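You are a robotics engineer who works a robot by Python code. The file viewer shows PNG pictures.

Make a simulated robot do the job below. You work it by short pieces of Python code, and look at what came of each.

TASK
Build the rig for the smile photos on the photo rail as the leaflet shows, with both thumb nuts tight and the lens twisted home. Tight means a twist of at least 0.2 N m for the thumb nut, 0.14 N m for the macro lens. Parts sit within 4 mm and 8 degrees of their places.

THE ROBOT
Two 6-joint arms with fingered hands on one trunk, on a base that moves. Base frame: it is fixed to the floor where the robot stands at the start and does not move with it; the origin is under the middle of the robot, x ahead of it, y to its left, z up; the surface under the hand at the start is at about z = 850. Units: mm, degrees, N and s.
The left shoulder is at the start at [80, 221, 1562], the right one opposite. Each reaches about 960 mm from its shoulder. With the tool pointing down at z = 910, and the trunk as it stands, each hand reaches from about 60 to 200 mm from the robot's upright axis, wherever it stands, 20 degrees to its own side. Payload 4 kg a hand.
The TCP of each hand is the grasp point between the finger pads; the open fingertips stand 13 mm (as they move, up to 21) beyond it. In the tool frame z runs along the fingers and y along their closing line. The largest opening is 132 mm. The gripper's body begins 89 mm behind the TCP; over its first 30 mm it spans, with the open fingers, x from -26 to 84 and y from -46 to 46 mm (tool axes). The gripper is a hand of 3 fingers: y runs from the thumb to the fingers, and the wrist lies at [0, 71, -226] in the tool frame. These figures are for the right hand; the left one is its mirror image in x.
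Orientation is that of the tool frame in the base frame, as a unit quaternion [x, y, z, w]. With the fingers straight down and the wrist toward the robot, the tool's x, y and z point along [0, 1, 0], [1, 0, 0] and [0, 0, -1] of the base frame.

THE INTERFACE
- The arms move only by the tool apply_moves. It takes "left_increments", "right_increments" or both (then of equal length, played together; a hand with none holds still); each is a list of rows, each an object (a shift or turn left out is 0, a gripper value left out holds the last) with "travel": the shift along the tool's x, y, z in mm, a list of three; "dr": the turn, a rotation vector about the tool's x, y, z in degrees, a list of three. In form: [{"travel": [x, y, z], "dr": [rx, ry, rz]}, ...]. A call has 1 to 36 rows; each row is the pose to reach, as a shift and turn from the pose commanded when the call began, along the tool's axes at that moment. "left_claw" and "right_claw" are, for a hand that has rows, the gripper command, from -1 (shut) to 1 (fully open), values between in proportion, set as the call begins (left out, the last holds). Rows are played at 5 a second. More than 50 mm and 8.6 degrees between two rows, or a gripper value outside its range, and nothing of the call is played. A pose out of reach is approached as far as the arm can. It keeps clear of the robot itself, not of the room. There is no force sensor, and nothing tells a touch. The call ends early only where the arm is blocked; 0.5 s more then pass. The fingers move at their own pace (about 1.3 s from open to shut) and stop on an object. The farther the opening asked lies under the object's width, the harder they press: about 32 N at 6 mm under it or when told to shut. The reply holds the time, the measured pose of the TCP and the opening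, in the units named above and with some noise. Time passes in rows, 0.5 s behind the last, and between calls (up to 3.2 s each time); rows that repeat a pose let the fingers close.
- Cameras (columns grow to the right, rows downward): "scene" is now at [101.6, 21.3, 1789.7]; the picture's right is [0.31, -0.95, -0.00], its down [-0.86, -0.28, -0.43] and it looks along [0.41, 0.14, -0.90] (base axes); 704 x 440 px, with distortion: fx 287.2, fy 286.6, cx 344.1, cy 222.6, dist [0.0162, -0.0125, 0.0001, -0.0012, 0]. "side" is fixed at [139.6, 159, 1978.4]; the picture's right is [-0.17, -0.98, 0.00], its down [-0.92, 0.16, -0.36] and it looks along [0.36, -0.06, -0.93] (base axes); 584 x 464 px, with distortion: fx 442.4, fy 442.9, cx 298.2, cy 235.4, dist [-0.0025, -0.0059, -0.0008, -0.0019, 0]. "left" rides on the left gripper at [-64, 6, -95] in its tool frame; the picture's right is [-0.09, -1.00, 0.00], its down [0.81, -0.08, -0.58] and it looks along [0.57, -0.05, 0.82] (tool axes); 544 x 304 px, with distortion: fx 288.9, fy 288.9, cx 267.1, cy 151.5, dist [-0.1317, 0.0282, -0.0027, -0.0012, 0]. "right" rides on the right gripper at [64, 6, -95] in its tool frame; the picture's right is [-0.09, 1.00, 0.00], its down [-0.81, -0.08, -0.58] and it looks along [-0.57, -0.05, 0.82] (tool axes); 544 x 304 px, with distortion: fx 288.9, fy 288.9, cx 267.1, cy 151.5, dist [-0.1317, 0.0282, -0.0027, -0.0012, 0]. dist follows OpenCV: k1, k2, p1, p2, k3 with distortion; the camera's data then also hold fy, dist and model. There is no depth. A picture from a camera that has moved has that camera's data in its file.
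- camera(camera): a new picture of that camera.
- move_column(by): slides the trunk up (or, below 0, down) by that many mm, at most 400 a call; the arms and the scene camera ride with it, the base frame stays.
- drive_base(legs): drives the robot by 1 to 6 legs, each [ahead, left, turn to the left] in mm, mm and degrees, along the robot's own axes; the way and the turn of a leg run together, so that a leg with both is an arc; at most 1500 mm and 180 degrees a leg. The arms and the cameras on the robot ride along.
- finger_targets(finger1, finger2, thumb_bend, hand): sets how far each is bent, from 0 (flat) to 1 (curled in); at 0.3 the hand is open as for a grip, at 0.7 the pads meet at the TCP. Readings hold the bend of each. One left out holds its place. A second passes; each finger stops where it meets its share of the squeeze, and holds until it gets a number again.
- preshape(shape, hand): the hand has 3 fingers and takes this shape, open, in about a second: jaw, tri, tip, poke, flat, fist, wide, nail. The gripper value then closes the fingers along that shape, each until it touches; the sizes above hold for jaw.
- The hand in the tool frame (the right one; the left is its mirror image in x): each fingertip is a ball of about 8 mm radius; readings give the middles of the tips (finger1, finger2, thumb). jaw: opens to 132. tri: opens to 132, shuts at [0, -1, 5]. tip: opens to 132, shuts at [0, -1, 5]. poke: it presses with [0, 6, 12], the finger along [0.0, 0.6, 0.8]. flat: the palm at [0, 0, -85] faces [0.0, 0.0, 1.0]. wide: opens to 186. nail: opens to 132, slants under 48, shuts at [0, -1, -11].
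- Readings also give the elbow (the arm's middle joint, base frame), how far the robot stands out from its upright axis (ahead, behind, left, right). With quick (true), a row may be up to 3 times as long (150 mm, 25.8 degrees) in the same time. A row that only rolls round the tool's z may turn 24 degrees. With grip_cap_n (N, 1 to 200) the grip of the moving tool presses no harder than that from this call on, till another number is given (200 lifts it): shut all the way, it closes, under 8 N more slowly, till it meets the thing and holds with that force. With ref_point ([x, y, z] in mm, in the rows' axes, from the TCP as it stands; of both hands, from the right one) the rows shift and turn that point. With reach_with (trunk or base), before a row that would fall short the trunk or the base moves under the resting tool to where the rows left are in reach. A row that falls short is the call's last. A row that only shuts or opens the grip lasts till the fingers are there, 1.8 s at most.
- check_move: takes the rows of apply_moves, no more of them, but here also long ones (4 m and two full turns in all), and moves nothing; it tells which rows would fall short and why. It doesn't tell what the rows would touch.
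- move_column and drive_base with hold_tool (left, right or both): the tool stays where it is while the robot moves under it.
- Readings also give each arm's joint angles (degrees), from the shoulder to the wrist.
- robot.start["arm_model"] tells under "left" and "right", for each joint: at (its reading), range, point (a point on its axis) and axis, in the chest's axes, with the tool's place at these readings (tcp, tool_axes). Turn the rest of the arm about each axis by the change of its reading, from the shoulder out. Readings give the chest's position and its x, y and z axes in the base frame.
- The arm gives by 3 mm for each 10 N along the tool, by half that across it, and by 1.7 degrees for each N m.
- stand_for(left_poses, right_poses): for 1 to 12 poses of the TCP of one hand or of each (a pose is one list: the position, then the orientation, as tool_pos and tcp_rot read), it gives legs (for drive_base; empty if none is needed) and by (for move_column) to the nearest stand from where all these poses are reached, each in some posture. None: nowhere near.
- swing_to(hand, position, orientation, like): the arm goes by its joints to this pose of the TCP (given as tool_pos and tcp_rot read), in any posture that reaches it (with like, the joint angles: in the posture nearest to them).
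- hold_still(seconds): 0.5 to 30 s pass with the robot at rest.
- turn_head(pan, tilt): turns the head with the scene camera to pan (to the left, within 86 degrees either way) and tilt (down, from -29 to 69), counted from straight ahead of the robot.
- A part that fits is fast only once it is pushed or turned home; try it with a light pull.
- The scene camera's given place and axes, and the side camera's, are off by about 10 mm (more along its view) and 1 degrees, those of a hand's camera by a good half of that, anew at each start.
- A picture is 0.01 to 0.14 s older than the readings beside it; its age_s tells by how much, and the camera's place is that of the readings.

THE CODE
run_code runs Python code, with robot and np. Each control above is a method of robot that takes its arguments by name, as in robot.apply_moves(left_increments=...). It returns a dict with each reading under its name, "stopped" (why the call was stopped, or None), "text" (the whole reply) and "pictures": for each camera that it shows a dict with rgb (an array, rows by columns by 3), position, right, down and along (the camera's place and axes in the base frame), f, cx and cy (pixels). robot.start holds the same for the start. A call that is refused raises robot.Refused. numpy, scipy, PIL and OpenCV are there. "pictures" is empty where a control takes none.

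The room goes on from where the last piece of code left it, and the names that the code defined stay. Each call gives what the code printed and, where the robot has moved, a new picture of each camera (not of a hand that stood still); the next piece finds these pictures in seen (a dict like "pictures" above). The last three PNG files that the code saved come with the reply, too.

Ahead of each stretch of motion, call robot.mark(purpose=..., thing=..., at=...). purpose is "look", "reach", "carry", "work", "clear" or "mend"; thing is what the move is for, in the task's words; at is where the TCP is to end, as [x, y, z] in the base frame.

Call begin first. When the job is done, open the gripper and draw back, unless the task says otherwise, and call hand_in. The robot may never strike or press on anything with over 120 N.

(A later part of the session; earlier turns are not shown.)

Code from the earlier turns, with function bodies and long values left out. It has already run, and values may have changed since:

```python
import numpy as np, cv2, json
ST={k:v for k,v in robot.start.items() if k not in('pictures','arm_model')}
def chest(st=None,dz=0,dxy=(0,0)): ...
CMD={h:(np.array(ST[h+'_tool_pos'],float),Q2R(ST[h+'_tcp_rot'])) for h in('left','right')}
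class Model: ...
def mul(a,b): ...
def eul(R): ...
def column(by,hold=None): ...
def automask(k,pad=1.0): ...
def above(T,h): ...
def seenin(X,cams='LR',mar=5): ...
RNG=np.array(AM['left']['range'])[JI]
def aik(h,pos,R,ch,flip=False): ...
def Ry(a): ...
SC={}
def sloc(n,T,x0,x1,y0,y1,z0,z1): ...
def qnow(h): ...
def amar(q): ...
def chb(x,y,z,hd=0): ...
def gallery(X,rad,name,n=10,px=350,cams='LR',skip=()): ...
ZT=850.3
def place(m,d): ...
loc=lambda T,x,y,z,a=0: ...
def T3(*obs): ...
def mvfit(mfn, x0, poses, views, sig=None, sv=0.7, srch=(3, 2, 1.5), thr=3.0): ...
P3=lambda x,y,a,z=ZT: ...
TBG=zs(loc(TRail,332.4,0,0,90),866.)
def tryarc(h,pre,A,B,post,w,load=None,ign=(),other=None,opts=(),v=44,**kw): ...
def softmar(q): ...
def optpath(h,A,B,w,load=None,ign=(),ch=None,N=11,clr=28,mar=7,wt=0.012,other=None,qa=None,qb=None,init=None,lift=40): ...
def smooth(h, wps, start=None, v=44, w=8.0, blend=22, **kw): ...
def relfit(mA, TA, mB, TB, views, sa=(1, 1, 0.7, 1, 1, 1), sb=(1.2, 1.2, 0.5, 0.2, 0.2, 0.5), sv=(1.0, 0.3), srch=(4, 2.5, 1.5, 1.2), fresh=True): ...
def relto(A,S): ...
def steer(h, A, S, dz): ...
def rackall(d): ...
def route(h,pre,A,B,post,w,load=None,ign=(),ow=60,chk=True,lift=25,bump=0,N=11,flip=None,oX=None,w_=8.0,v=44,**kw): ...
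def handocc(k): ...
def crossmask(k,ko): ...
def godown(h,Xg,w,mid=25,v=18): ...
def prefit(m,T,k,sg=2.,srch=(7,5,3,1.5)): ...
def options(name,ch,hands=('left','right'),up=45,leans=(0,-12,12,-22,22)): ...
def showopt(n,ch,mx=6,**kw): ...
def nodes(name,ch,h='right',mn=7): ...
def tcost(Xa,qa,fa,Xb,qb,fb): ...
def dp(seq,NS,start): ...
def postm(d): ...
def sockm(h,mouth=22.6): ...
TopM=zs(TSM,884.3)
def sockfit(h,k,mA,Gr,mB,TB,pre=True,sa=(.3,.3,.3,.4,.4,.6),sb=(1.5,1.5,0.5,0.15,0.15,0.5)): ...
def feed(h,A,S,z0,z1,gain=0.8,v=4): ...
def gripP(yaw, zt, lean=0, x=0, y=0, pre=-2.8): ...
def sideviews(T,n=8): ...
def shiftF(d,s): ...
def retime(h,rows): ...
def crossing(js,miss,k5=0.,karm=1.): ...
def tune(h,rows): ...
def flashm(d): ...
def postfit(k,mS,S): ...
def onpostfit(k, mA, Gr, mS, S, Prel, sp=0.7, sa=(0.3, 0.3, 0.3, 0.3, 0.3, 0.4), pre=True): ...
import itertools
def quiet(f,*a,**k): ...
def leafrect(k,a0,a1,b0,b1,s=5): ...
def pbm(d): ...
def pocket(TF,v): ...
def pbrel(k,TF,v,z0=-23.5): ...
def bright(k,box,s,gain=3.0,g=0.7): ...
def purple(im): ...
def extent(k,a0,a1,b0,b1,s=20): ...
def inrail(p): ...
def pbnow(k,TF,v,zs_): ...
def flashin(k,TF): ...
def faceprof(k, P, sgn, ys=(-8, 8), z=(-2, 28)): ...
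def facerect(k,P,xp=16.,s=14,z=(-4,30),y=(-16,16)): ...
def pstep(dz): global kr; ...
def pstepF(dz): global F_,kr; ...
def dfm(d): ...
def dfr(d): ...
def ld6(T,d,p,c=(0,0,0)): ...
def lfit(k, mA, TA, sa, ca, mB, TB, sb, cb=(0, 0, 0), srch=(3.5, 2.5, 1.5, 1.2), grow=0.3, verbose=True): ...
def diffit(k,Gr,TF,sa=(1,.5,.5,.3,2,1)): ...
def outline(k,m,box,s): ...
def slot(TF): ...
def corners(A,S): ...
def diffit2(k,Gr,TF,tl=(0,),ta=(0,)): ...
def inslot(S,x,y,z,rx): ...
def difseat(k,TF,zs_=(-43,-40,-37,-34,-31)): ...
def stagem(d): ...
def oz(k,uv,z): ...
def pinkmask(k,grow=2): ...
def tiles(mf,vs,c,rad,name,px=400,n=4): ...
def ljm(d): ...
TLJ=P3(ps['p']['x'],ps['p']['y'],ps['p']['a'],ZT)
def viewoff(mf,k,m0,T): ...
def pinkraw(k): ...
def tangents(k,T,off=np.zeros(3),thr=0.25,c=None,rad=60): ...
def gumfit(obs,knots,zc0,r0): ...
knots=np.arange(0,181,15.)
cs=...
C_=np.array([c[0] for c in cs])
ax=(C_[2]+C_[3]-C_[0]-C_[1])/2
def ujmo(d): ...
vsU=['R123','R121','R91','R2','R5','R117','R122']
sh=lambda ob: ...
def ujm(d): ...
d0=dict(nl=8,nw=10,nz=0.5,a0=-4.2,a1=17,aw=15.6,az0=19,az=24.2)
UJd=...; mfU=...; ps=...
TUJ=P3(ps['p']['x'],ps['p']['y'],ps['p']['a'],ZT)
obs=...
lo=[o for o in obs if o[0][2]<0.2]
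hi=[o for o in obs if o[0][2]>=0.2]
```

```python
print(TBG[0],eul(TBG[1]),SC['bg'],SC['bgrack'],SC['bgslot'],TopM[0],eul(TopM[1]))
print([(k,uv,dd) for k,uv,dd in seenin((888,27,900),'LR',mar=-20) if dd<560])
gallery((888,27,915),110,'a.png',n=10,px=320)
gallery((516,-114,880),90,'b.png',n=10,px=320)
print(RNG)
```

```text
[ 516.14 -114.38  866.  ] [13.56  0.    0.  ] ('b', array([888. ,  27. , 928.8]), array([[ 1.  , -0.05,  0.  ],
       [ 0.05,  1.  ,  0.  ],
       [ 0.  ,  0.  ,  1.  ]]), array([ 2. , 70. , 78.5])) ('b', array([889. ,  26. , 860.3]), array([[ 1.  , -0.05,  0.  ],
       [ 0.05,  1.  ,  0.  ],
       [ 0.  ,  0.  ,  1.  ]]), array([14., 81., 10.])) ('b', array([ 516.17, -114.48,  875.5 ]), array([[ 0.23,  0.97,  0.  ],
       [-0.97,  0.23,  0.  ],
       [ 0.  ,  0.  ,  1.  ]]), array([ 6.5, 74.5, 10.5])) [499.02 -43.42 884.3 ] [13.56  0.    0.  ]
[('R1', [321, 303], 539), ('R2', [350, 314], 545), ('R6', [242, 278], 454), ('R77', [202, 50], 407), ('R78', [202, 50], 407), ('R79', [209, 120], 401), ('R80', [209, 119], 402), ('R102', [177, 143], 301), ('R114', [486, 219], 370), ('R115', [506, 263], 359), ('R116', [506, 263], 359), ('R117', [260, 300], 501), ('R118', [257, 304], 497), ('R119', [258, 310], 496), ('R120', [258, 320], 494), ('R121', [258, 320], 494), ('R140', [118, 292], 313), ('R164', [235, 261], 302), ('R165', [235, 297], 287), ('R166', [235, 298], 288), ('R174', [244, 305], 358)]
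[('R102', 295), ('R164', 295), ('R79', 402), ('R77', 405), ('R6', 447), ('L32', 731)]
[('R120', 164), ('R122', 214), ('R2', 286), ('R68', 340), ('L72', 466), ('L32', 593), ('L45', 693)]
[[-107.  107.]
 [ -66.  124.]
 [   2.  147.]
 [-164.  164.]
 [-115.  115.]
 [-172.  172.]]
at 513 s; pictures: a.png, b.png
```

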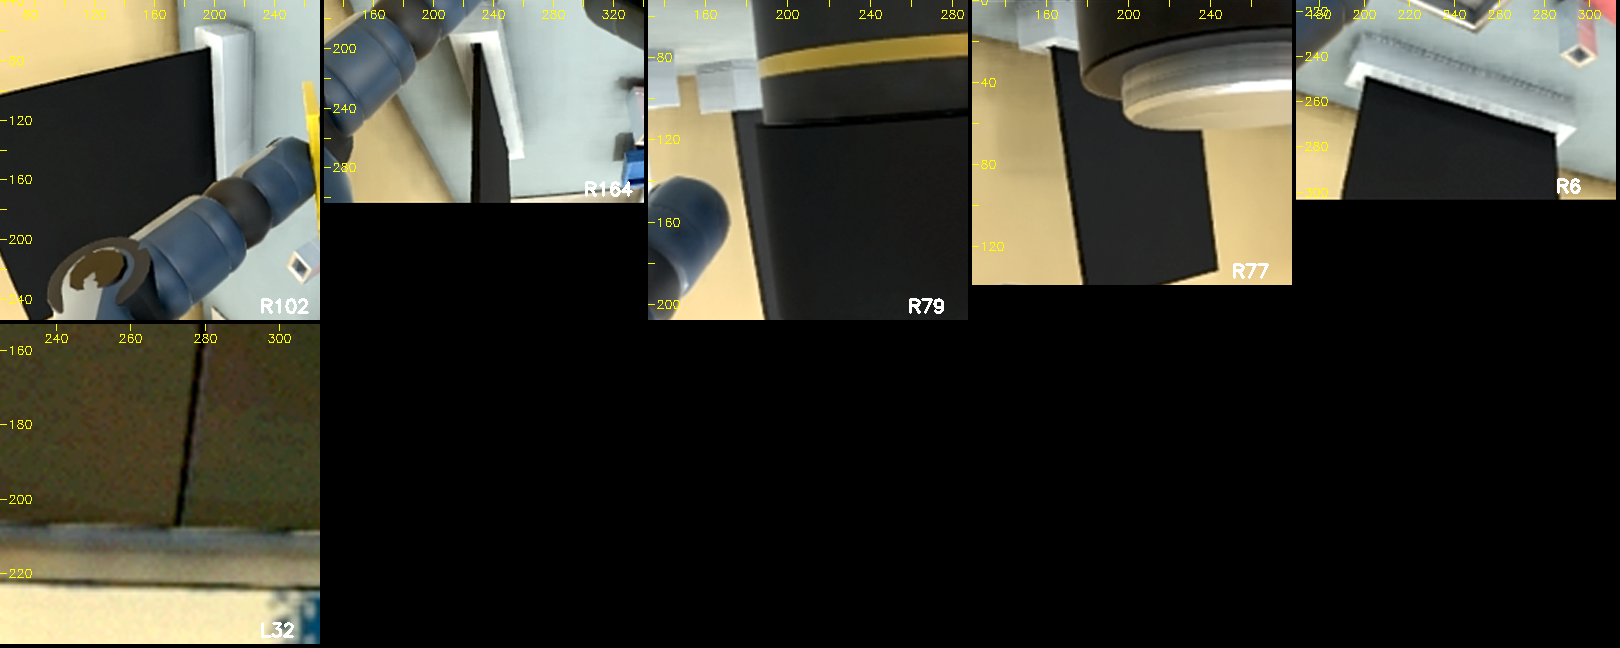

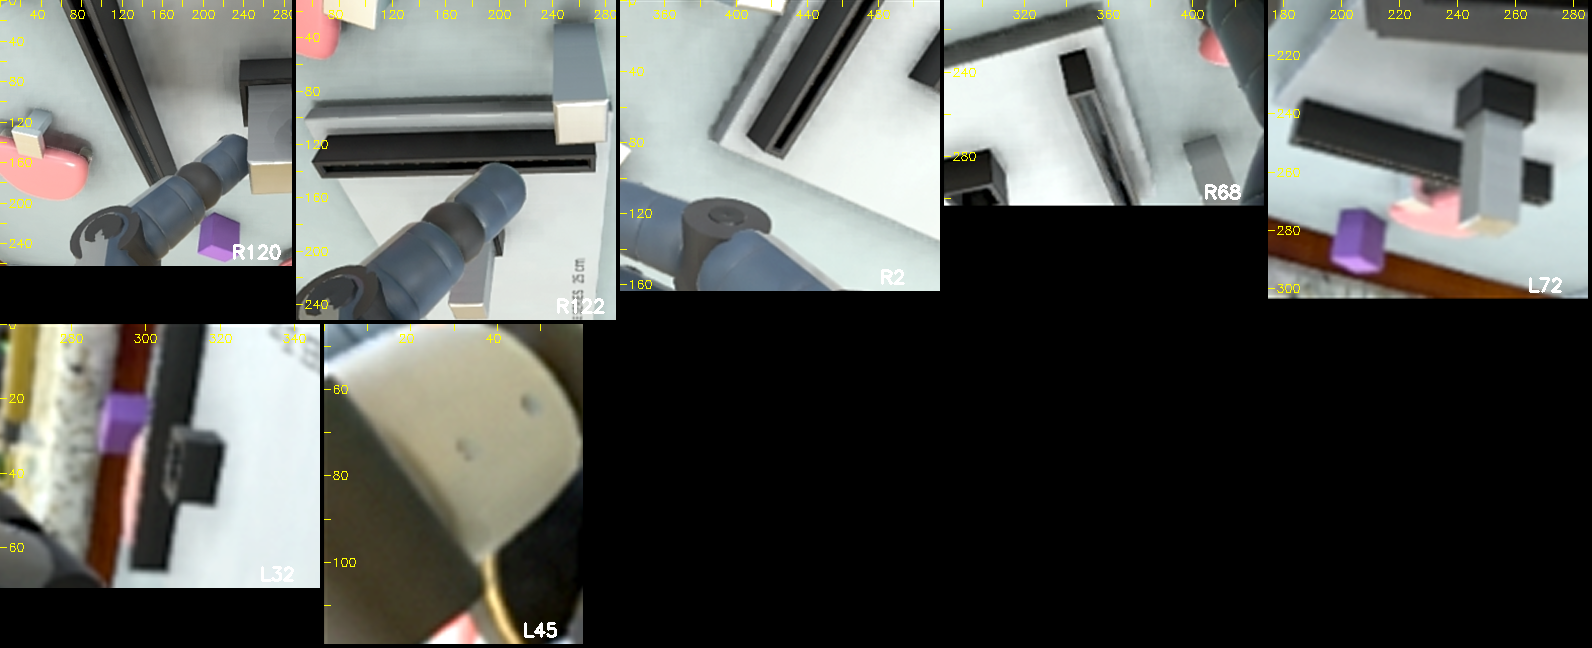

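```python
def bgm(d):
    m=Model().box((0,0),d['t'],d['w'],d['zr'],d['h'],bot=False); m.box((d['ox'],0),d['rw'],d['rl'],0,d['zr']); return m
vsB=['R102','R164','R77','R6','R140','R165','R174','R114']
for k in vsB: automask(k,0.3)
d0=dict(t=4,w=140,h=152,zr=21.4,ox=0,rw=24,rl=162)
m=place(bgm(d0),dict(x=888,y=27,a=2.7))
tiles(lambda k:m,vsB,np.array([888,27,915.]),115,'a.png')
```

```text
at 513 s; pictures: a.png
```

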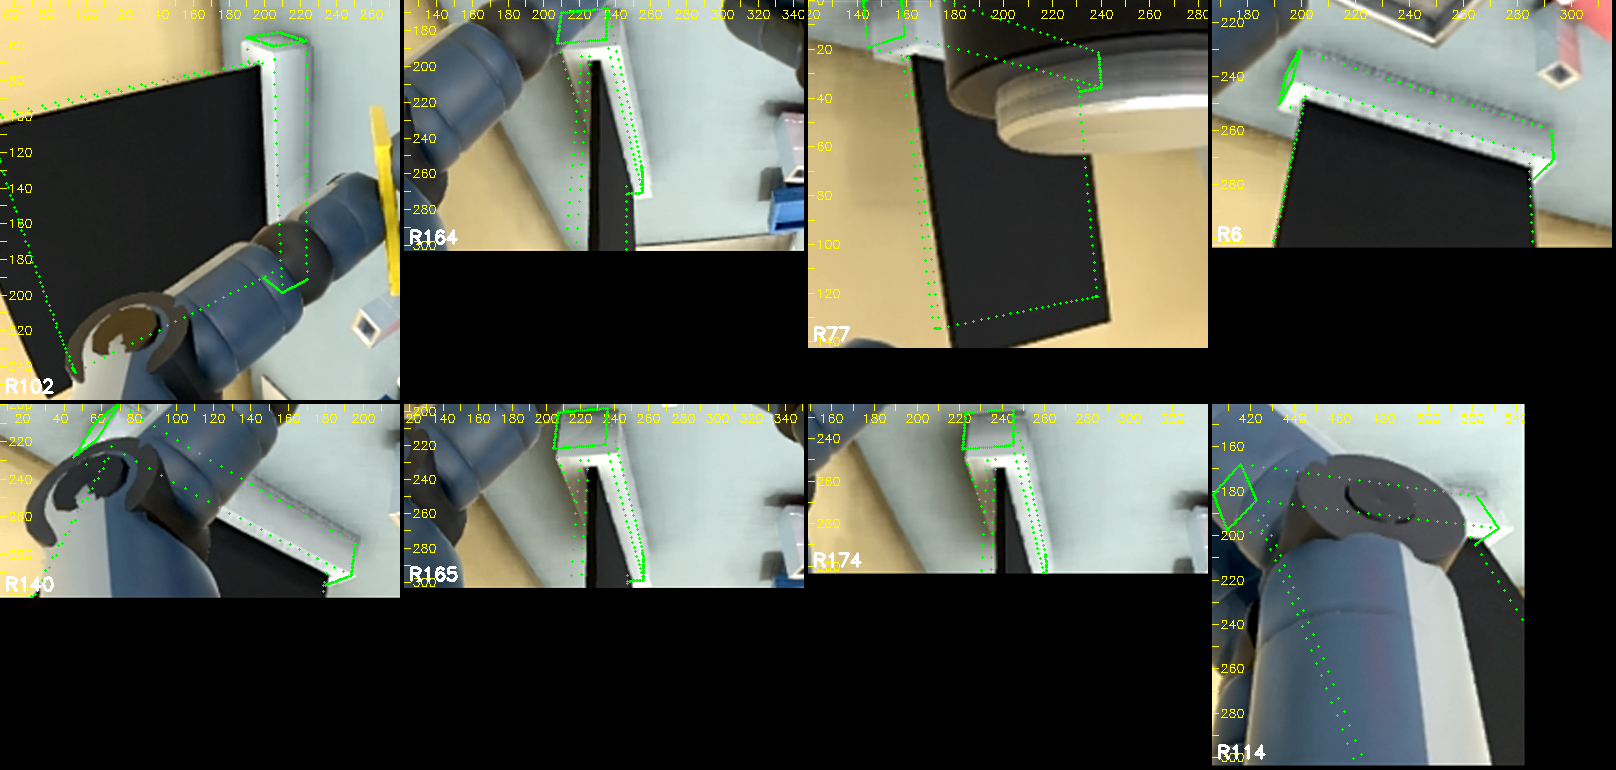

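```python
def bgm(d):
    m=Model().box((0,0),d['t'],d['w'],d['zr']-4,d['h']-4,bot=False).moved(np.array([0,0,4.]),Ry(d['ln'])); m.box((d['ox'],0),d['rw'],d['rl'],0,d['zr']); return m
d0=dict(t=4,w=140,h=163,zr=24,ox=0,rw=24,rl=162,ln=-1.2)
vsB=['R102','R164','R77','R6','R140','R165','R174']
BGd,ps,mfB=mvfit(bgm,d0,{'p':dict(x=884.5,y=28,a=2.7)},{k:'p' for k in vsB},sig=dict(t=.3,w=2,h=6,zr=3,ox=1,rw=2,rl=4,ln=2),sv=1.0,srch=(6,4,2.5,1.5,1.0))
tiles(mfB,vsB,np.array([888,27,915.]),115,'a.png')
def slm(d):
    m=Model().box((0,0),d['so'],d['sl'],14.2,d['sz']); m.rect((0,0),d['si'],d['sil'],d['sz']); return m
vsS=['R120','R122','R123','R151','R117','R124']
for k in vsS: automask(k,0.3)
SLd,ps2,mfS=mvfit(slm,dict(so=12.4,sl=148.6,sz=35.5,si=6.5,sil=142.5),{'p':dict(x=516.1,y=-114.4,a=-76.4)},{k:'p' for k in vsS},sig=dict(so=1,sl=1,sz=1,si=1,sil=1),sv=1.0,srch=(3,2,1.5,1.0))
tiles(mfS,vsS,np.array([516,-114,880.]),85,'b.png',px=520,n=3)
```

```text
t=1.55(0.17) w=141.81(0.62) h=169.29(0.46) zr=25.77(0.19) ox=-1.24(0.23) rw=28.14(0.20) rl=161.05(0.67) ln=-1.62(0.18) px=884.98(0.52) py=27.28(0.59) pa=2.56(0.09) | n {'R102': (325, 327), 'R164': (205, 214), 'R77': (200, 238), 'R6': (91, 93), 'R140': (98, 154), 'R165': (184, 192), 'R174': (127, 132)} med 0.30

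so=12.35(0.10) sl=149.33(0.40) sz=36.44(0.11) si=6.81(0.10) sil=143.12(0.56) px=516.92(0.51) py=-114.73(0.49) pa=-76.51(0.05) | n {'R120': (220, 359), 'R122': (351, 401), 'R123': (239, 307), 'R151': (138, 148), 'R117': (250, 364), 'R124': (217, 292)} med 0.21
at 513 s; pictures: a.png, b.png
```

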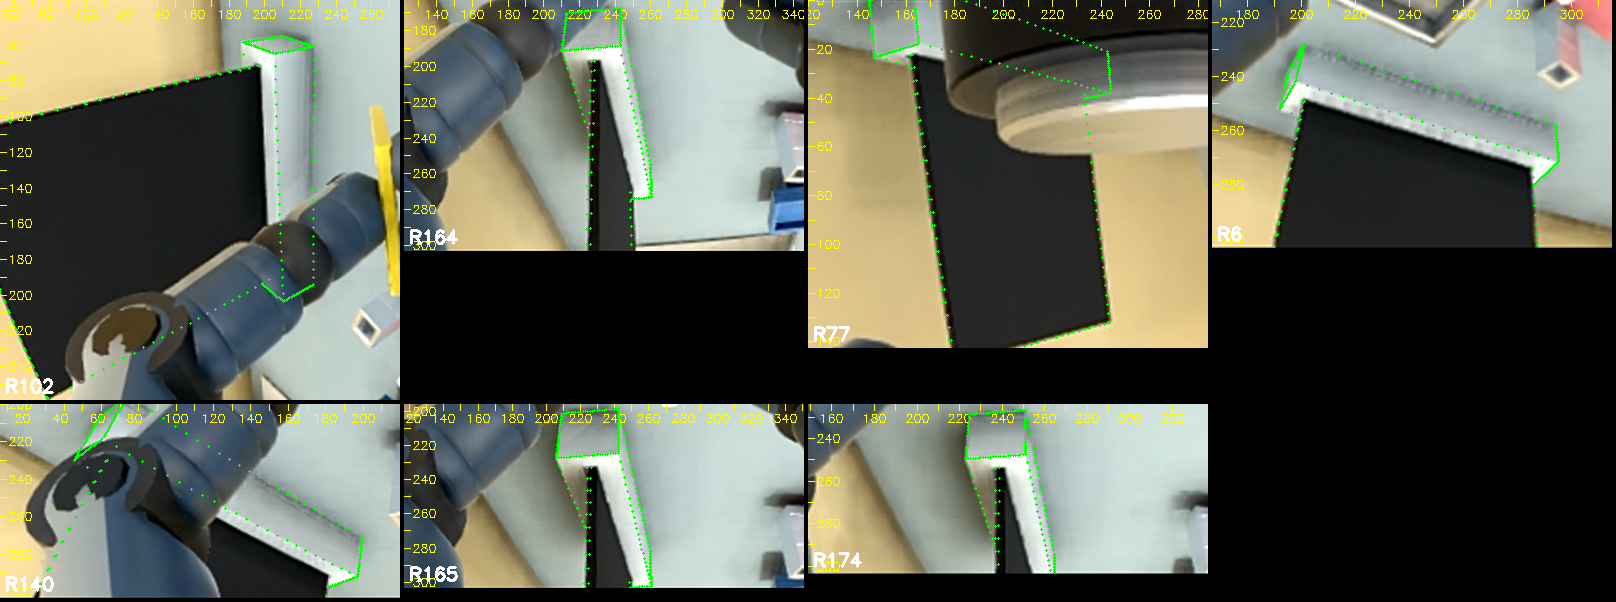

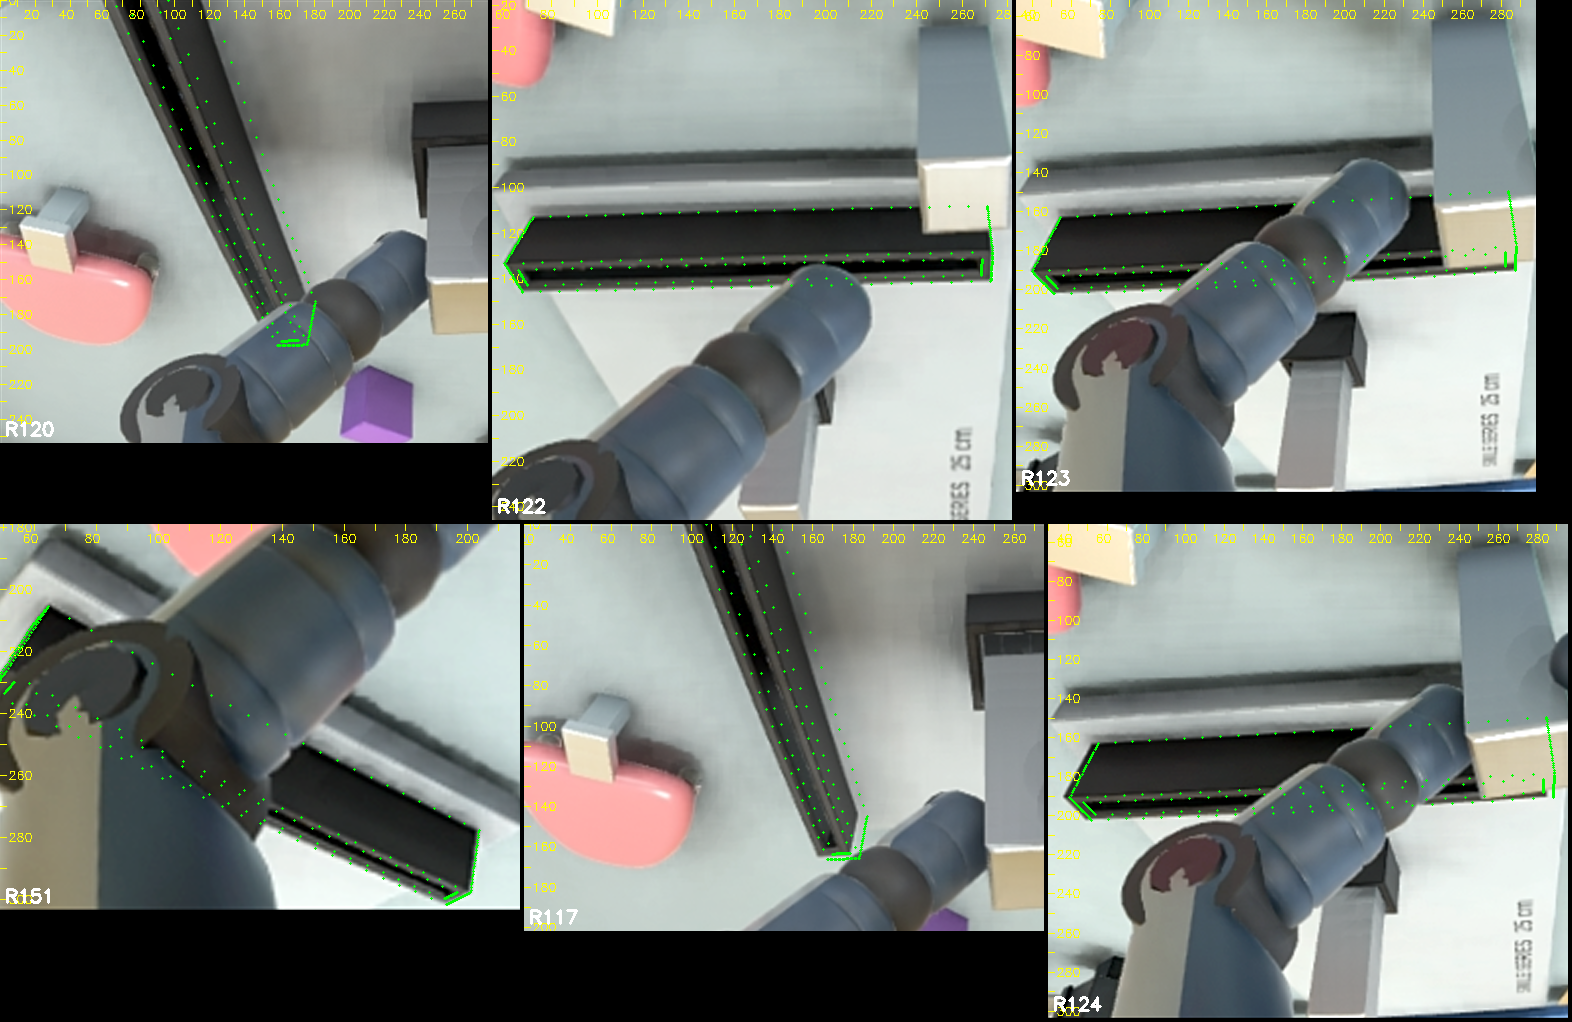

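```python
mST=stagem(dict(so=28.4,z0=18,z1=29.2,l=56,w=56,li=50.4,wi=50.4)); TST=P3(747.7,150.8,2.8,ZT)
PM=np.array([499.5,-44.5]); aR=103.56
DST=[P3(*PM,aR+90*i,914.4) for i in range(4)]
DLJ=P3(*PM,aR,937.4); DUJ=mul(DLJ,(np.array([-41.1,0,31.]),np.eye(3)))
TBGp=mul(P3(884.3,27.3,2.6,854.3),(np.zeros(3),Ry(-1.5))); DBG=[P3(516.6,-114.6,-76.5+180*i,865.0) for i in range(2)]
def sgn(h): return 1 if h=='right' else -1
def cand(name,h):
    s=sgn(h)
    if name=='stage': return [((y,ln,v),TST,DST[v],gripP(y,24,ln*s,pre=-1.2)) for y in(0,90,180,270) for ln in(0,8,-8) for v in range(4)]
    if name=='ljaw': return [((y,ln),TLJ,DLJ,gripP(y,16,ln*s,x=-10 if y else -9,pre=-1.2)) for y in(90,270,0) for ln in(0,8,-8)]
    if name=='ujaw': return [((y,ln),TUJ,DUJ,gripP(y,18,ln*s,x=31,pre=-1.2)) for y in((90,0) if h=='right' else (270,0)) for ln in(0,8,-8)]
    if name=='ujawF': return [((y,ln),TUJ,DUJ,gripP(y,18,ln*s,x=31,pre=-1.2)) for y in((270,) if h=='right' else (90,)) for ln in(0,8,-8)]
    if name=='bg': return [((y,ln,v),TBGp,DBG[v],gripP(y,158,ln*s,pre=-2.5)) for y in(0,180) for ln in(0,-8,-16) for v in range(2)]
def opts(name,h,ch,up=35,flips=(False,True)):
    out=[]
    for key,Tp,Td,Gt in cand(name,h):
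        for fl in flips:
            Xp=mul(Tp,Gt); Xd=mul(Td,Gt); qp=aik(h,*Xp,ch,fl); mp=amar(qp)
            if mp<-3: continue
            qd=aik(h,*Xd,ch,fl); m_=min(mp,amar(qd),amar(aik(h,*above(Xp,up),ch,fl)),amar(aik(h,*above(Xd,up),ch,fl)))
            if m_>-3: out.append((m_,key,fl,qp,qd))
    return sorted(out,key=lambda a:-a[0])
def showall(ch,n=4):
    for name in('stage','ljaw','ujaw','ujawF','bg'):
        for h in('left','right'):
            seen_=set()
            for m_,key,fl,qp,qd in opts(name,h,ch):
                kk=(key[0],fl,qp[5]>0,qd[5]>0)
                if kk in seen_ or len(seen_)>=n: continue
                seen_.add(kk); print('%-6s %-5s m%3d'%(name,h,m_),key,'F' if fl else '',qp.round().astype(int).tolist(),'->',qd.round().astype(int).tolist())
print(qnow('left').round(),qnow('right').round(),chest()[0]); showall(chest())
```

```text
[ -18.  -37.  142.  -19.  -68. -132.] [-32. -17. 129.  35. -94. 120.] [  55.2   56.6 1529.2]
stage  right m 13 (180, 8, 2)  [5, 21, 61, -12, -43, -149] -> [4, -21, 117, -40, -97, -79]
stage  right m 11 (90, 8, 3)  [-3, 41, 26, -37, -84, -47] -> [4, -21, 117, -40, -97, -79]
stage  right m 11 (90, 8, 3) F [-3, 41, 26, 143, 84, 133] -> [4, -21, 117, 140, 97, 101]
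stage  right m  7 (270, 0, 1)  [11, 32, 42, 41, -68, 93] -> [5, -16, 114, -39, -103, -86]
ljaw   right m 12 (0, 8)  [12, 14, 68, -21, -48, -133] -> [6, -21, 120, -40, -97, -83]
ljaw   right m  6 (0, 0) F [9, 18, 64, 151, 53, 50] -> [7, -16, 116, 140, 104, 91]
bg     right m  2 (180, 0, 0)  [18, 36, 59, -7, -56, -169] -> [21, -14, 127, -39, -105, -108]
bg     right m -1 (180, -8, 0) F [15, 37, 56, 163, 57, 14] -> [21, -9, 122, 138, 111, 67]
at 513 s; pictures: none, as the robot has not moved
```

```python
import time; t0=time.time(); res=[]
for x,y,hd,z in itertools.product((20,60,100),(-180,-120,-60,0,56,120),(-30,-15,0,15,30,45),(1400,1470,1530)):
    ch=chb(x,y,z,hd); row=[]
    for name in('ujaw','bg','ljaw','stage'):
        b=[]
        for h in('left','right'):
            o=opts(name,h,ch,flips=(False,)); b.append(o[0][0] if o else -9)
        row.append(b)
        if max(b)<4: break
    if len(row)==4 and min(max(b) for b in row)>=4: res.append((min(max(b) for b in row),x,y,hd,z,row))
print(time.time()-t0,len(res))
for r in sorted(res,key=lambda a:-a[0])[:40]: print(round(r[0]),r[1:5],'ujaw,bg,ljaw,stage (L,R)',np.round(r[5]).astype(int).tolist())
```

```text
1.7587065696716309 22
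10 (100, -60, -15, 1530) ujaw,bg,ljaw,stage (L,R) [[-1, 11], [10, -9], [27, -9], [27, -9]]
10 (100, -60, 0, 1530) ujaw,bg,ljaw,stage (L,R) [[-9, 10], [11, -9], [27, -9], [32, -9]]
10 (60, -60, -15, 1530) ujaw,bg,ljaw,stage (L,R) [[3, 10], [12, -9], [28, -9], [29, -9]]
8 (60, -60, -15, 1470) ujaw,bg,ljaw,stage (L,R) [[-9, 8], [8, -9], [23, -9], [21, -9]]
8 (60, 56, -30, 1530) ujaw,bg,ljaw,stage (L,R) [[8, -9], [19, -9], [30, -9], [30, -9]]
7 (100, -120, 0, 1530) ujaw,bg,ljaw,stage (L,R) [[0, 7], [7, -9], [27, -9], [29, -9]]
6 (60, -120, -15, 1530) ujaw,bg,ljaw,stage (L,R) [[-9, 16], [6, -9], [26, -9], [28, -9]]
6 (20, -60, -15, 1470) ujaw,bg,ljaw,stage (L,R) [[-9, 6], [8, -9], [25, -9], [26, -9]]
6 (20, -120, 45, 1530) ujaw,bg,ljaw,stage (L,R) [[-9, 8], [-9, 6], [-9, 18], [-9, 13]]
6 (60, 120, -30, 1470) ujaw,bg,ljaw,stage (L,R) [[6, -1], [15, -9], [20, -9], [21, -9]]
6 (100, 0, -15, 1530) ujaw,bg,ljaw,stage (L,R) [[6, 6], [17, -9], [29, -9], [29, -9]]
6 (20, -120, -15, 1470) ujaw,bg,ljaw,stage (L,R) [[-9, 12], [6, -9], [24, -9], [24, -9]]
6 (100, -120, 30, 1530) ujaw,bg,ljaw,stage (L,R) [[-9, 6], [-9, 10], [-9, 26], [-9, 19]]
6 (100, -60, -15, 1470) ujaw,bg,ljaw,stage (L,R) [[-9, 6], [6, -9], [19, -9], [19, -9]]
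5 (60, -60, 30, 1530) ujaw,bg,ljaw,stage (L,R) [[-9, 10], [-9, 5], [-9, 18], [-9, 17]]
5 (100, 0, 0, 1470) ujaw,bg,ljaw,stage (L,R) [[-9, 5], [15, -9], [26, 8], [29, 7]]
5 (60, -180, 45, 1530) ujaw,bg,ljaw,stage (L,R) [[-9, 5], [-9, 8], [-9, 28], [-9, 11]]
5 (100, 56, -30, 1530) ujaw,bg,ljaw,stage (L,R) [[5, -9], [16, -9], [27, -9], [26, -9]]
5 (20, -120, 45, 1470) ujaw,bg,ljaw,stage (L,R) [[-9, 5], [-9, 5], [-9, 14], [-9, 17]]
4 (100, -60, -30, 1530) ujaw,bg,ljaw,stage (L,R) [[-9, 8], [4, -9], [23, -9], [22, -9]]
4 (20, 0, -30, 1530) ujaw,bg,ljaw,stage (L,R) [[4, -9], [12, -9], [29, -9], [30, -9]]
4 (100, -180, 0, 1530) ujaw,bg,ljaw,stage (L,R) [[-9, 5], [4, -9], [24, -9], [25, -9]]
at 513 s; pictures: none, as the robot has not moved
```

```python
print(ST['trunk travel left (down, up)'],ST['robot x, y, heading'],ST['stands out'])
res=[]
for x,y,hd,z in itertools.product((0,30,60,90),(-120,-90,-60,-30,0,30,56,90,120),(-40,-30,-22,-15,-8,0,15,30,40),(1530,1580)):
    ch=chb(x,y,z,hd); row=[]
    for name in('ujaw','bg','ljaw','stage'):
        b=[]
        for h in('left','right'):
            o=opts(name,h,ch,flips=(False,)); b.append(o[0][0] if o else -9)
        row.append(b)
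        if max(b)<6: break
    if len(row)==4 and min(max(b) for b in row)>=6: res.append((min(max(b) for b in row),x,y,hd,z,row))
for r in sorted(res,key=lambda a:-a[0])[:25]: print(round(r[0]),r[1:5],'ujaw,bg,ljaw,stage (L,R)',np.round(r[5]).astype(int).tolist())
for st in[(60,-60,1530,-15),(60,56,1530,-30)]:
    print(st); showall(chb(*st),n=3)
```

```text
[-781.0, 59.0] [54.3, 56.2, 29.9] [378.0, 290.0, 345.0, 335.0]
14 (90, -60, -15, 1580) ujaw,bg,ljaw,stage (L,R) [[4, 14], [16, -9], [30, -9], [30, -9]]
12 (90, -90, -15, 1580) ujaw,bg,ljaw,stage (L,R) [[7, 15], [12, -9], [30, -9], [30, -9]]
12 (90, -60, -8, 1530) ujaw,bg,ljaw,stage (L,R) [[4, 12], [14, -9], [28, -9], [30, -9]]
11 (90, -60, -15, 1530) ujaw,bg,ljaw,stage (L,R) [[0, 12], [11, -9], [28, -9], [28, -9]]
11 (90, -90, -8, 1530) ujaw,bg,ljaw,stage (L,R) [[1, 11], [11, -9], [27, -9], [30, -9]]
11 (90, -60, -8, 1580) ujaw,bg,ljaw,stage (L,R) [[-9, 16], [11, -9], [16, -9], [20, -9]]
10 (90, 30, -30, 1580) ujaw,bg,ljaw,stage (L,R) [[10, -9], [19, -9], [33, -9], [33, -9]]
10 (60, -90, -15, 1530) ujaw,bg,ljaw,stage (L,R) [[-1, 13], [10, -9], [26, -9], [30, -9]]
10 (90, 90, -30, 1530) ujaw,bg,ljaw,stage (L,R) [[10, -9], [14, -9], [26, -9], [25, -9]]
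10 (60, 56, -40, 1580) ujaw,bg,ljaw,stage (L,R) [[10, -9], [19, -9], [33, -9], [33, -9]]
10 (90, -30, -15, 1580) ujaw,bg,ljaw,stage (L,R) [[-9, 10], [16, -9], [26, -9], [32, -9]]
10 (60, -60, -15, 1530) ujaw,bg,ljaw,stage (L,R) [[3, 10], [12, -9], [28, -9], [29, -9]]
10 (90, 56, -40, 1580) ujaw,bg,ljaw,stage (L,R) [[10, -9], [16, -9], [31, -9], [30, -9]]
10 (90, -30, -8, 1530) ujaw,bg,ljaw,stage (L,R) [[-9, 10], [15, -9], [31, -9], [32, -9]]
9 (90, -60, -22, 1580) ujaw,bg,ljaw,stage (L,R) [[6, 9], [12, -9], [29, -9], [33, -9]]
9 (90, -30, -22, 1580) ujaw,bg,ljaw,stage (L,R) [[9, 5], [16, -9], [32, -9], [33, -9]]
9 (90, -30, -15, 1530) ujaw,bg,ljaw,stage (L,R) [[3, 9], [15, -9], [29, -9], [28, -9]]
9 (60, -60, -22, 1580) ujaw,bg,ljaw,stage (L,R) [[9, -9], [13, -9], [29, -9], [27, -9]]
9 (90, -120, -15, 1580) ujaw,bg,ljaw,stage (L,R) [[4, 19], [9, -9], [29, -9], [31, -9]]
9 (60, -90, 30, 1530) ujaw,bg,ljaw,stage (L,R) [[-9, 10], [-9, 9], [-9, 22], [-9, 11]]
9 (60, 30, -40, 1580) ujaw,bg,ljaw,stage (L,R) [[9, -9], [15, -9], [31, -9], [31, -9]]
8 (60, -60, -15, 1580) ujaw,bg,ljaw,stage (L,R) [[-9, 9], [8, -9], [16, -9], [15, -9]]
8 (90, 0, -30, 1580) ujaw,bg,ljaw,stage (L,R) [[8, -2], [15, -9], [33, -9], [31, -9]]
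8 (90, -90, -8, 1580) ujaw,bg,ljaw,stage (L,R) [[-9, 17], [8, -9], [20, -9], [18, -9]]
8 (90, 90, -40, 1580) ujaw,bg,ljaw,stage (L,R) [[8, -9], [16, -9], [32, -9], [30, -9]]
(60, -60, 1530, -15)
stage  left  m 29 (90, -8, 3)  [24, 27, 51, 41, -78, 72] -> [-9, -14, 112, 27, -69, 122]
stage  left  m 29 (90, -8, 0)  [24, 27, 51, 41, -78, 72] -> [-26, -7, 105, -36, -81, -128]
stage  left  m 29 (270, 8, 2)  [10, 27, 50, -41, -79, -70] -> [-19, -15, 112, -25, -67, -126]
ljaw   left  m 27 (90, 8)  [1, 26, 51, -41, -72, -78] -> [-20, -13, 114, -25, -70, -126]
ljaw   left  m 14 (90, 0) F [0, 34, 37, 139, 74, 100] -> [-24, -9, 111, 149, 77, 53]
ljaw   left  m 10 (0, 8)  [12, 21, 58, 22, -44, 158] -> [-4, -5, 106, 36, -84, 127]
ujaw   left  m  2 (0, 0)  [-21, 41, 26, 16, -102, 24] -> [-7, -9, 115, 31, -83, 129]
ujaw   left  m  2 (0, -8) F [-18, 35, 35, -159, 104, -161] -> [-11, -13, 119, -155, 75, -53]
ujaw   right m  9 (90, 0)  [-33, 32, 41, -34, -93, -58] -> [-47, 7, 98, -12, -68, -161]
ujawF  left  m 26 (90, 0)  [-17, 18, 64, 38, -69, 103] -> [-24, -9, 116, -30, -82, -130]
ujawF  left  m 18 (90, -8) F [-19, 12, 71, -144, 64, -79] -> [-27, -5, 111, 144, 88, 48]
bg     left  m 12 (180, -16, 0)  [0, 52, 27, -32, -49, -152] -> [-24, -7, 119, 12, -73, 137]
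bg     left  m  3 (180, -8, 0) F [2, 48, 37, 159, 50, 21] -> [-20, -4, 117, -161, 80, -42]
(60, 56, 1530, -30)
stage  left  m 29 (90, -8, 3)  [31, 16, 67, 40, -77, 82] -> [-12, -14, 112, 18, -62, 139]
stage  left  m 27 (90, 0, 0)  [31, 22, 58, 40, -81, 85] -> [-23, -7, 106, -36, -83, -114]
stage  left  m 22 (270, 8, 1)  [16, 20, 61, -39, -88, -66] -> [-3, -7, 106, 32, -75, 137]
ljaw   left  m 29 (90, 8)  [6, 22, 57, -40, -80, -72] -> [-22, -10, 111, -33, -78, -112]
ljaw   left  m 19 (90, 0) F [6, 29, 46, 141, 83, 104] -> [-24, -6, 107, 144, 85, 65]
ljaw   left  m -2 (0, 8)  [17, 15, 67, 13, -44, 172] -> [-4, -6, 107, 31, -76, 139]
ujaw   left  m  7 (0, -8)  [-12, 40, 27, 26, -98, 26] -> [-13, -12, 118, 16, -70, 143]
ujaw   left  m  0 (0, -8) F [-12, 40, 27, -154, 98, -154] -> [-13, -12, 118, -164, 70, -37]
ujawF  left  m 26 (90, 8)  [-11, 25, 52, 40, -67, 111] -> [-22, -10, 116, -32, -82, -115]
ujawF  left  m 18 (90, 0) F [-13, 20, 61, -143, 62, -69] -> [-24, -5, 112, 144, 90, 62]
bg     left  m 19 (180, -16, 0)  [7, 45, 41, -34, -58, -149] -> [-24, -4, 116, 2, -71, 152]
bg     left  m -1 (180, 0, 0) F [12, 38, 55, 165, 57, 24] -> [-15, 1, 112, -161, 80, -30]
at 513 s; pictures: none, as the robot has not moved
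```

```python
def cand(name,h):
    s=sgn(h)
    if name=='stage': return [((y,ln,v),TST,DST[v],gripP(y,24,ln*s,pre=-1.2)) for y in(0,90,180,270) for ln in(0,8) for v in range(4)]
    if name=='ljaw': return [((y,ln),TLJ,DLJ,gripP(y,16,ln*s,x=-10 if y else -9,pre=-1.2)) for y in(90,270,0) for ln in(0,8,15)]
    if name=='ujaw': return [((y,ln),TUJ,DUJ,gripP(y,18,ln*s,x=31,pre=-1.2)) for y in((90,0) if h=='right' else (270,0)) for ln in(0,8,-8)]
    if name=='ujawF': return [((y,ln),TUJ,DUJ,gripP(y,18,ln*s,x=31,pre=-1.2)) for y in((270,) if h=='right' else (90,)) for ln in(0,8,-8)]
    if name=='bg': return [((y,ln,v),TBGp,DBG[v],gripP(y,158,ln*s,pre=-2.5)) for y in(0,180) for ln in(8,0,-8,-16) for v in range(2)]
for st in[(60,-90,1560,30),(80,-120,1560,35),(80,-65,1560,-13)]:
    print(st); showall(chb(*st),n=4)
t=SC['table']; print([ (t[1]+t[2]@(t[3]*[i,j,0])).round() for i in(-1,1) for j in(-1,1)], SC['counter'])
```

```text
(60, -90, 1560, 30)
ljaw   right m 12 (90, 0)  [4, 36, 27, 42, -43, 107] -> [-11, -18, 113, -19, -61, -148]
ljaw   right m  3 (0, 15) F [-2, 24, 47, 147, 39, 74] -> [-22, -11, 106, 140, 107, 125]
ljaw   right m  3 (0, 15)  [-2, 24, 47, -33, -39, -106] -> [-22, -11, 106, -40, -107, -55]
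ljaw   right m  2 (90, 0) F [4, 36, 27, -138, 43, -73] -> [-11, -18, 113, 161, 61, 32]
ujaw   right m 14 (90, 8)  [10, -3, 85, -37, -96, -56] -> [-5, -20, 119, -8, -61, -155]
ujaw   right m  6 (90, -8) F [14, 6, 74, 148, 104, 112] -> [-17, -15, 116, 153, 72, 32]
bg     right m  6 (180, 0, 1)  [5, 49, 31, -20, -44, -147] -> [16, -11, 119, 39, -104, 101]
bg     right m  1 (180, 0, 1) F [5, 49, 31, 160, 44, 33] -> [16, -11, 119, -141, 104, -79]
bg     right m -1 (180, 8, 0)  [8, 44, 38, -9, -44, -153] -> [-8, -12, 120, -41, -112, -77]
(80, -120, 1560, 35)
ljaw   right m 26 (90, 0)  [6, 28, 41, 37, -46, 115] -> [-13, -20, 114, -24, -63, -140]
ljaw   right m  6 (90, 0) F [6, 28, 41, -143, 46, -65] -> [-13, -20, 114, 156, 63, 40]
ljaw   right m  0 (0, 15)  [0, 20, 54, -33, -43, -104] -> [-23, -12, 107, -39, -111, -49]
ljaw   right m  0 (0, 15) F [0, 20, 54, 147, 43, 76] -> [-23, -12, 107, 141, 111, 131]
ujaw   right m 11 (90, 8)  [10, -7, 88, -36, -99, -53] -> [-7, -22, 121, -13, -61, -146]
ujaw   right m  5 (90, 0) F [13, -3, 85, 147, 103, 120] -> [-13, -20, 120, 157, 68, 37]
bg     right m  8 (180, 0, 1)  [7, 41, 46, -20, -52, -148] -> [17, -16, 123, 38, -101, 104]
bg     right m  3 (180, -8, 1) F [5, 45, 37, 150, 52, 37] -> [16, -21, 127, -143, 93, -81]
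(80, -65, 1560, -13)
stage  left  m 30 (270, 8, 1)  [8, 27, 45, -41, -75, -67] -> [-5, -8, 102, 37, -79, 122]
stage  left  m 30 (270, 8, 2)  [8, 27, 45, -41, -75, -67] -> [-22, -16, 109, -27, -63, -122]
stage  left  m 20 (270, 8, 1) F [8, 27, 45, 139, 75, 113] -> [-5, -8, 102, -143, 79, -58]
stage  left  m 14 (90, 0, 0)  [22, 36, 30, 40, -75, 70] -> [-26, -12, 106, -32, -71, -122]
ljaw   left  m 30 (90, 8)  [-2, 25, 46, -42, -68, -74] -> [-24, -15, 110, -27, -66, -122]
ljaw   left  m 18 (0, 15)  [13, 23, 49, 35, -42, 148] -> [-4, -4, 99, 40, -85, 126]
ljaw   left  m 14 (90, 0) F [-2, 35, 30, 138, 69, 105] -> [-28, -11, 107, 148, 73, 57]
ljaw   left  m 14 (0, 15) F [13, 23, 49, -145, 42, -32] -> [-4, -4, 99, -140, 85, -54]
ujaw   left  m  7 (0, -8)  [-21, 38, 25, 21, -97, 17] -> [-14, -15, 116, 26, -70, 126]
ujaw   left  m  4 (0, -8) F [-21, 38, 25, -159, 97, -163] -> [-14, -15, 116, -154, 70, -54]
ujaw   right m 13 (90, 0)  [-32, 29, 41, -33, -91, -55] -> [-47, 4, 97, -14, -65, -157]
ujaw   right m -2 (90, 0) F [-32, 29, 41, 147, 91, 125] -> [-47, 4, 97, 166, 65, 23]
ujawF  left  m 29 (90, 0)  [-20, 17, 59, 40, -65, 100] -> [-28, -11, 113, -31, -78, -126]
ujawF  left  m 19 (90, -8) F [-22, 12, 67, -142, 59, -82] -> [-31, -7, 108, 144, 85, 52]
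bg     left  m 11 (180, -8, 0)  [0, 45, 37, -22, -47, -157] -> [-23, -7, 115, 19, -74, 137]
bg     left  m  2 (180, -8, 0) F [0, 45, 37, 158, 47, 23] -> [-23, -7, 115, -161, 74, -43]
[array([ 373., -367.,  835.]), array([320., 667., 835.]), array([ 976., -337.,  835.]), array([923., 697., 835.])] ('b', array([ 685.19, -813.06,  460.5 ]), array([[ 1.  , -0.05,  0.  ],
       [ 0.05,  1.  ,  0.  ],
       [ 0.  ,  0.  ,  1.  ]]), array([302.5, 444. , 460.5]))
at 513 s; pictures: none, as the robot has not moved
```

```python
def cand(name,h):
    s=sgn(h)
    if name=='stage': return [((y,ln,v),TST,DST[v],gripP(y,24,ln*s,pre=-1.2)) for y in(0,90,180,270) for ln in(0,8,15) for v in range(4)]
    if name=='ljaw': return [((y,ln),TLJ,DLJ,gripP(y,16,ln*s,x=-10 if y else -9,pre=-1.2)) for y in(90,270,0) for ln in(0,8,15)]
    if name=='ujaw': return [((y,ln),TUJ,DUJ,gripP(y,18,ln*s,x=31,pre=-1.2)) for y in((90,0) if h=='right' else (270,0)) for ln in(0,8,15,-8)]
    if name=='ujawF': return []
    if name=='bg': return [((y,ln,v),TBGp,DBG[v],gripP(y,158,ln*s,pre=-2.5)) for y in(0,180) for ln in(16,8,0,-8,-16) for v in range(2)]
def noroll(name,h,ch):
    o=[a for a in opts(name,h,ch,flips=(False,),up=30) if a[3][5]*a[4][5]>0]; return (o[0][0],o[0][1]) if o else (-9,None)
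res=[]
for x,y,hd,z in itertools.product((0,30,60,90),range(-210,130,30),range(-50,71,10),(1480,1530,1585)):
    ch=chb(x,y,z,hd); b=[noroll('bg',h,ch) for h in('left','right')]
    if max(b[0][0],b[1][0])<3: continue
    u=[noroll('ujaw',h,ch) for h in('left','right')]
    res.append((min(max(b[0][0],b[1][0]),max(u[0][0],u[1][0])),(x,y,z,hd),b,u))
fmt=lambda b:[(round(float(a[0])),a[1]) for a in b]
for r in sorted(res,key=lambda a:-a[0])[:14]:
    ch=chb(*r[1]); print(round(r[0]),r[1],'bg',fmt(r[2]),'uj',fmt(r[3]),'lj',fmt([noroll('ljaw',h,ch) for h in('left','right')]),'st',fmt([noroll('stage',h,ch) for h in('left','right')]))
print('best bg'); 
for r in sorted(res,key=lambda a:-max(a[2][0][0],a[2][1][0]))[:10]: print(r[1],'bg',fmt(r[2]),'uj',fmt(r[3]))
```

```text
10 (60, -90, 1585, 40) bg [(-9, None), (10, (180, 16, 0))] uj [(-9, None), (16, (90, 0))] lj [(-9, None), (8, (0, 15))] st [(-9, None), (9, (180, 15, 2))]
10 (90, -60, 1585, 30) bg [(-9, None), (10, (180, 16, 0))] uj [(-9, None), (16, (90, 0))] lj [(-9, None), (8, (0, 15))] st [(-9, None), (10, (180, 15, 3))]
9 (90, 0, 1585, 20) bg [(-9, None), (9, (180, 8, 0))] uj [(-9, None), (15, (90, -8))] lj [(-9, None), (14, (0, 15))] st [(-9, None), (11, (180, 15, 2))]
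9 (60, -30, 1585, 30) bg [(-9, None), (9, (180, 8, 0))] uj [(-9, None), (15, (90, -8))] lj [(-9, None), (14, (0, 15))] st [(-9, None), (10, (180, 15, 2))]
9 (60, -60, 1585, 30) bg [(-9, None), (9, (180, 16, 0))] uj [(-9, None), (16, (90, 0))] lj [(-9, None), (10, (0, 15))] st [(-9, None), (-9, None)]
9 (90, -30, 1585, 20) bg [(-9, None), (9, (180, 16, 0))] uj [(-9, None), (16, (90, 0))] lj [(-9, None), (10, (0, 15))] st [(-9, None), (-9, None)]
8 (30, -120, 1585, 40) bg [(-9, None), (8, (180, 16, 0))] uj [(-9, None), (15, (90, 0))] lj [(-9, None), (8, (0, 15))] st [(-9, None), (-9, None)]
8 (90, -90, 1585, 40) bg [(-9, None), (8, (180, 16, 0))] uj [(-9, None), (14, (90, 0))] lj [(-9, None), (5, (0, 15))] st [(-9, None), (23, (180, 8, 3))]
8 (90, -60, 1585, 20) bg [(-9, None), (8, (180, 16, 0))] uj [(-9, None), (17, (90, 8))] lj [(-9, None), (8, (0, 15))] st [(-9, None), (-9, None)]
8 (30, -90, 1585, 40) bg [(-9, None), (8, (180, 16, 0))] uj [(-9, None), (15, (90, 0))] lj [(-9, None), (11, (0, 15))] st [(-9, None), (-9, None)]
8 (90, -30, 1585, 30) bg [(-9, None), (8, (180, 8, 0))] uj [(-9, None), (15, (90, 0))] lj [(-9, None), (11, (0, 15))] st [(-9, None), (12, (180, 15, 2))]
8 (90, -60, 1585, 40) bg [(-9, None), (8, (180, 16, 0))] uj [(-9, None), (14, (90, -8))] lj [(-9, None), (9, (0, 15))] st [(-9, None), (24, (180, 0, 3))]
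8 (60, -90, 1585, 30) bg [(-9, None), (8, (180, 16, 0))] uj [(-9, None), (17, (90, 8))] lj [(-9, None), (7, (0, 15))] st [(-9, None), (-9, None)]
8 (90, -120, 1585, 50) bg [(-9, None), (8, (180, 16, 0))] uj [(-9, None), (11, (90, -8))] lj [(-9, None), (4, (0, 15))] st [(-9, None), (23, (180, 0, 3))]
best bg
(60, -90, 1585, 40) bg [(-9, None), (10, (180, 16, 0))] uj [(-9, None), (16, (90, 0))]
(90, -60, 1585, 30) bg [(-9, None), (10, (180, 16, 0))] uj [(-9, None), (16, (90, 0))]
(90, 0, 1585, 20) bg [(-9, None), (9, (180, 8, 0))] uj [(-9, None), (15, (90, -8))]
(60, -30, 1585, 30) bg [(-9, None), (9, (180, 8, 0))] uj [(-9, None), (15, (90, -8))]
(60, -60, 1585, 30) bg [(-9, None), (9, (180, 16, 0))] uj [(-9, None), (16, (90, 0))]
(90, -30, 1585, 20) bg [(-9, None), (9, (180, 16, 0))] uj [(-9, None), (16, (90, 0))]
(30, -120, 1585, 40) bg [(-9, None), (8, (180, 16, 0))] uj [(-9, None), (15, (90, 0))]
(90, -90, 1585, 40) bg [(-9, None), (8, (180, 16, 0))] uj [(-9, None), (14, (90, 0))]
(90, -60, 1585, 20) bg [(-9, None), (8, (180, 16, 0))] uj [(-9, None), (17, (90, 8))]
(30, -90, 1585, 40) bg [(-9, None), (8, (180, 16, 0))] uj [(-9, None), (15, (90, 0))]
at 513 s; pictures: none, as the robot has not moved
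```

```python
def GST(ln): return gripP(180,23.8,ln,pre=-1.2)
def GLJ(ln): return gripP(0,15.8,ln,x=-10,pre=-1.2)
def GUJ(ln): return gripP(79,17.6,ln,x=41-16.5,y=-1,pre=-1.2)
def GBG(ln): return gripP(180,158,ln,pre=-2.5)
def marg(ch,Tp,Td,Gt,up=(35,30),h='right'):
    qp=aik(h,*mul(Tp,Gt),ch); qd=aik(h,*mul(Td,Gt),ch)
    if qp is None or qd is None or qp[5]*qd[5]<0: return -20
    return min(amar(qp),amar(qd),amar(aik(h,*above(mul(Tp,Gt),up[0]),ch)),amar(aik(h,*above(mul(Td,Gt),up[1]),ch)))
res=[]
for x,y,hd,z in itertools.product((40,55,70,85),range(-45,61,15),(15,20,25,30,35),(1555,1585)):
    ch=chb(x,y,z,hd)
    a=max((marg(ch,TST,DST[2],GST(l))-0.15*l,l) for l in(6,10)); b=max((marg(ch,TLJ,DLJ,GLJ(l))-0.1*l,l) for l in(8,12,15))
    c=max((marg(ch,TUJ,DUJ,GUJ(l))+0.1*l,l) for l in(0,6,12)); d=max((marg(ch,TBGp,DBG[0],GBG(l),up=(28,34))-0.15*abs(l),l) for l in(0,4,8,12))
    res.append((min(a[0],b[0],c[0],d[0]),(x,y,z,hd),[(round(float(v[0]),1),v[1]) for v in(a,b,c,d)]))
for r in sorted(res,key=lambda a:-a[0])[:12]: print(round(r[0],1),r[1],r[2])
print([r for r in res if r[1][0]==55 and r[1][1]==60 and r[1][3]==30])
```

```text
8.4 (85, 60, 1585, 15) [(9.4, 10), (20.3, 15), (9.2, 0), (8.4, 0)]
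8.3 (55, 0, 1585, 30) [(13.5, 10), (16.5, 15), (10.1, 0), (8.3, 4)]
8.3 (70, 15, 1585, 25) [(13.5, 10), (16.5, 15), (15.3, 0), (8.3, 4)]
8.2 (85, 15, 1585, 25) [(12.5, 10), (15.4, 15), (15.0, 0), (8.2, 4)]
8.1 (85, -15, 1585, 30) [(9.6, 10), (12.1, 15), (13.4, 0), (8.1, 8)]
8.1 (85, 30, 1585, 20) [(13.7, 10), (16.7, 15), (15.4, 0), (8.1, 4)]
8.1 (70, 45, 1585, 20) [(9.5, 10), (19.8, 15), (10.0, 0), (8.1, 0)]
7.9 (55, 30, 1585, 25) [(9.2, 10), (19.6, 15), (10.5, 0), (7.9, 0)]
7.8 (85, 0, 1585, 30) [(11.5, 10), (14.3, 15), (14.8, 0), (7.8, 4)]
7.8 (85, 45, 1585, 20) [(15.6, 10), (18.9, 15), (11.6, 0), (7.8, 0)]
7.8 (70, -15, 1585, 30) [(10.7, 10), (13.4, 15), (13.6, 0), (7.8, 8)]
7.7 (85, 0, 1585, 25) [(10.7, 10), (13.3, 15), (17.3, 6), (7.7, 8)]
[(np.float64(-3.823516016093315), (55, 60, 1555, 30), [(18.1, 10), (10.9, 15), (-3.8, 0), (2.7, 0)]), (np.float64(-3.823516016093315), (55, 60, 1585, 30), [(20.6, 10), (11.1, 15), (-3.8, 0), (3.5, 0)])]
at 513 s; pictures: none, as the robot has not moved
```

```python
sloc('stage',TST,-28,28,-28,28,0,29.5); sloc('ljaw',TLJ,-30,32,-35,35,0,35); sloc('hinge',TLJ,-48.5,-33.5,-8.5,8.5,0,47); sloc('ujaw',TUJ,-5,73,-35,35,0,25)
sloc('bg',TBGp,-2,2,-70,70,0,165.5); sloc('bgrack',P3(883.8,27.3,2.6,ZT),-14,14,-81,81,0,26)
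robot.mark(purpose='clear',thing='flash battery',at=[float(v) for v in CMD['right'][0]+[0,0,56]])
column(55)
ch=chest(); print(ch[0],ST['robot x, y, heading'],ST['trunk travel left (down, up)'])
```

```text
 left pos [ 235.6  344.9 1088.8] err [ 0.6 -0.1 -1.2] rot err [-0.16 -0.06  0.13] psi -125.6 w 63.3 q [ -18.  -37.  141.  -19.  -68. -132.]
 right pos [ 315.7  180.7 1072.9] err [-0.63  1.17 -1.12] rot err [-0.2   0.03 -0.26] psi -50.6 w 0.0 q [-32. -17. 128.  35. -94. 120.]
t 514.4 None [55.7, 56.3, 1584.2]
[  55.7   56.3 1584.2] [54.3, 56.2, 29.9] [-836.0, 4.0]
at 514 s; pictures: scene, right, left, side
```

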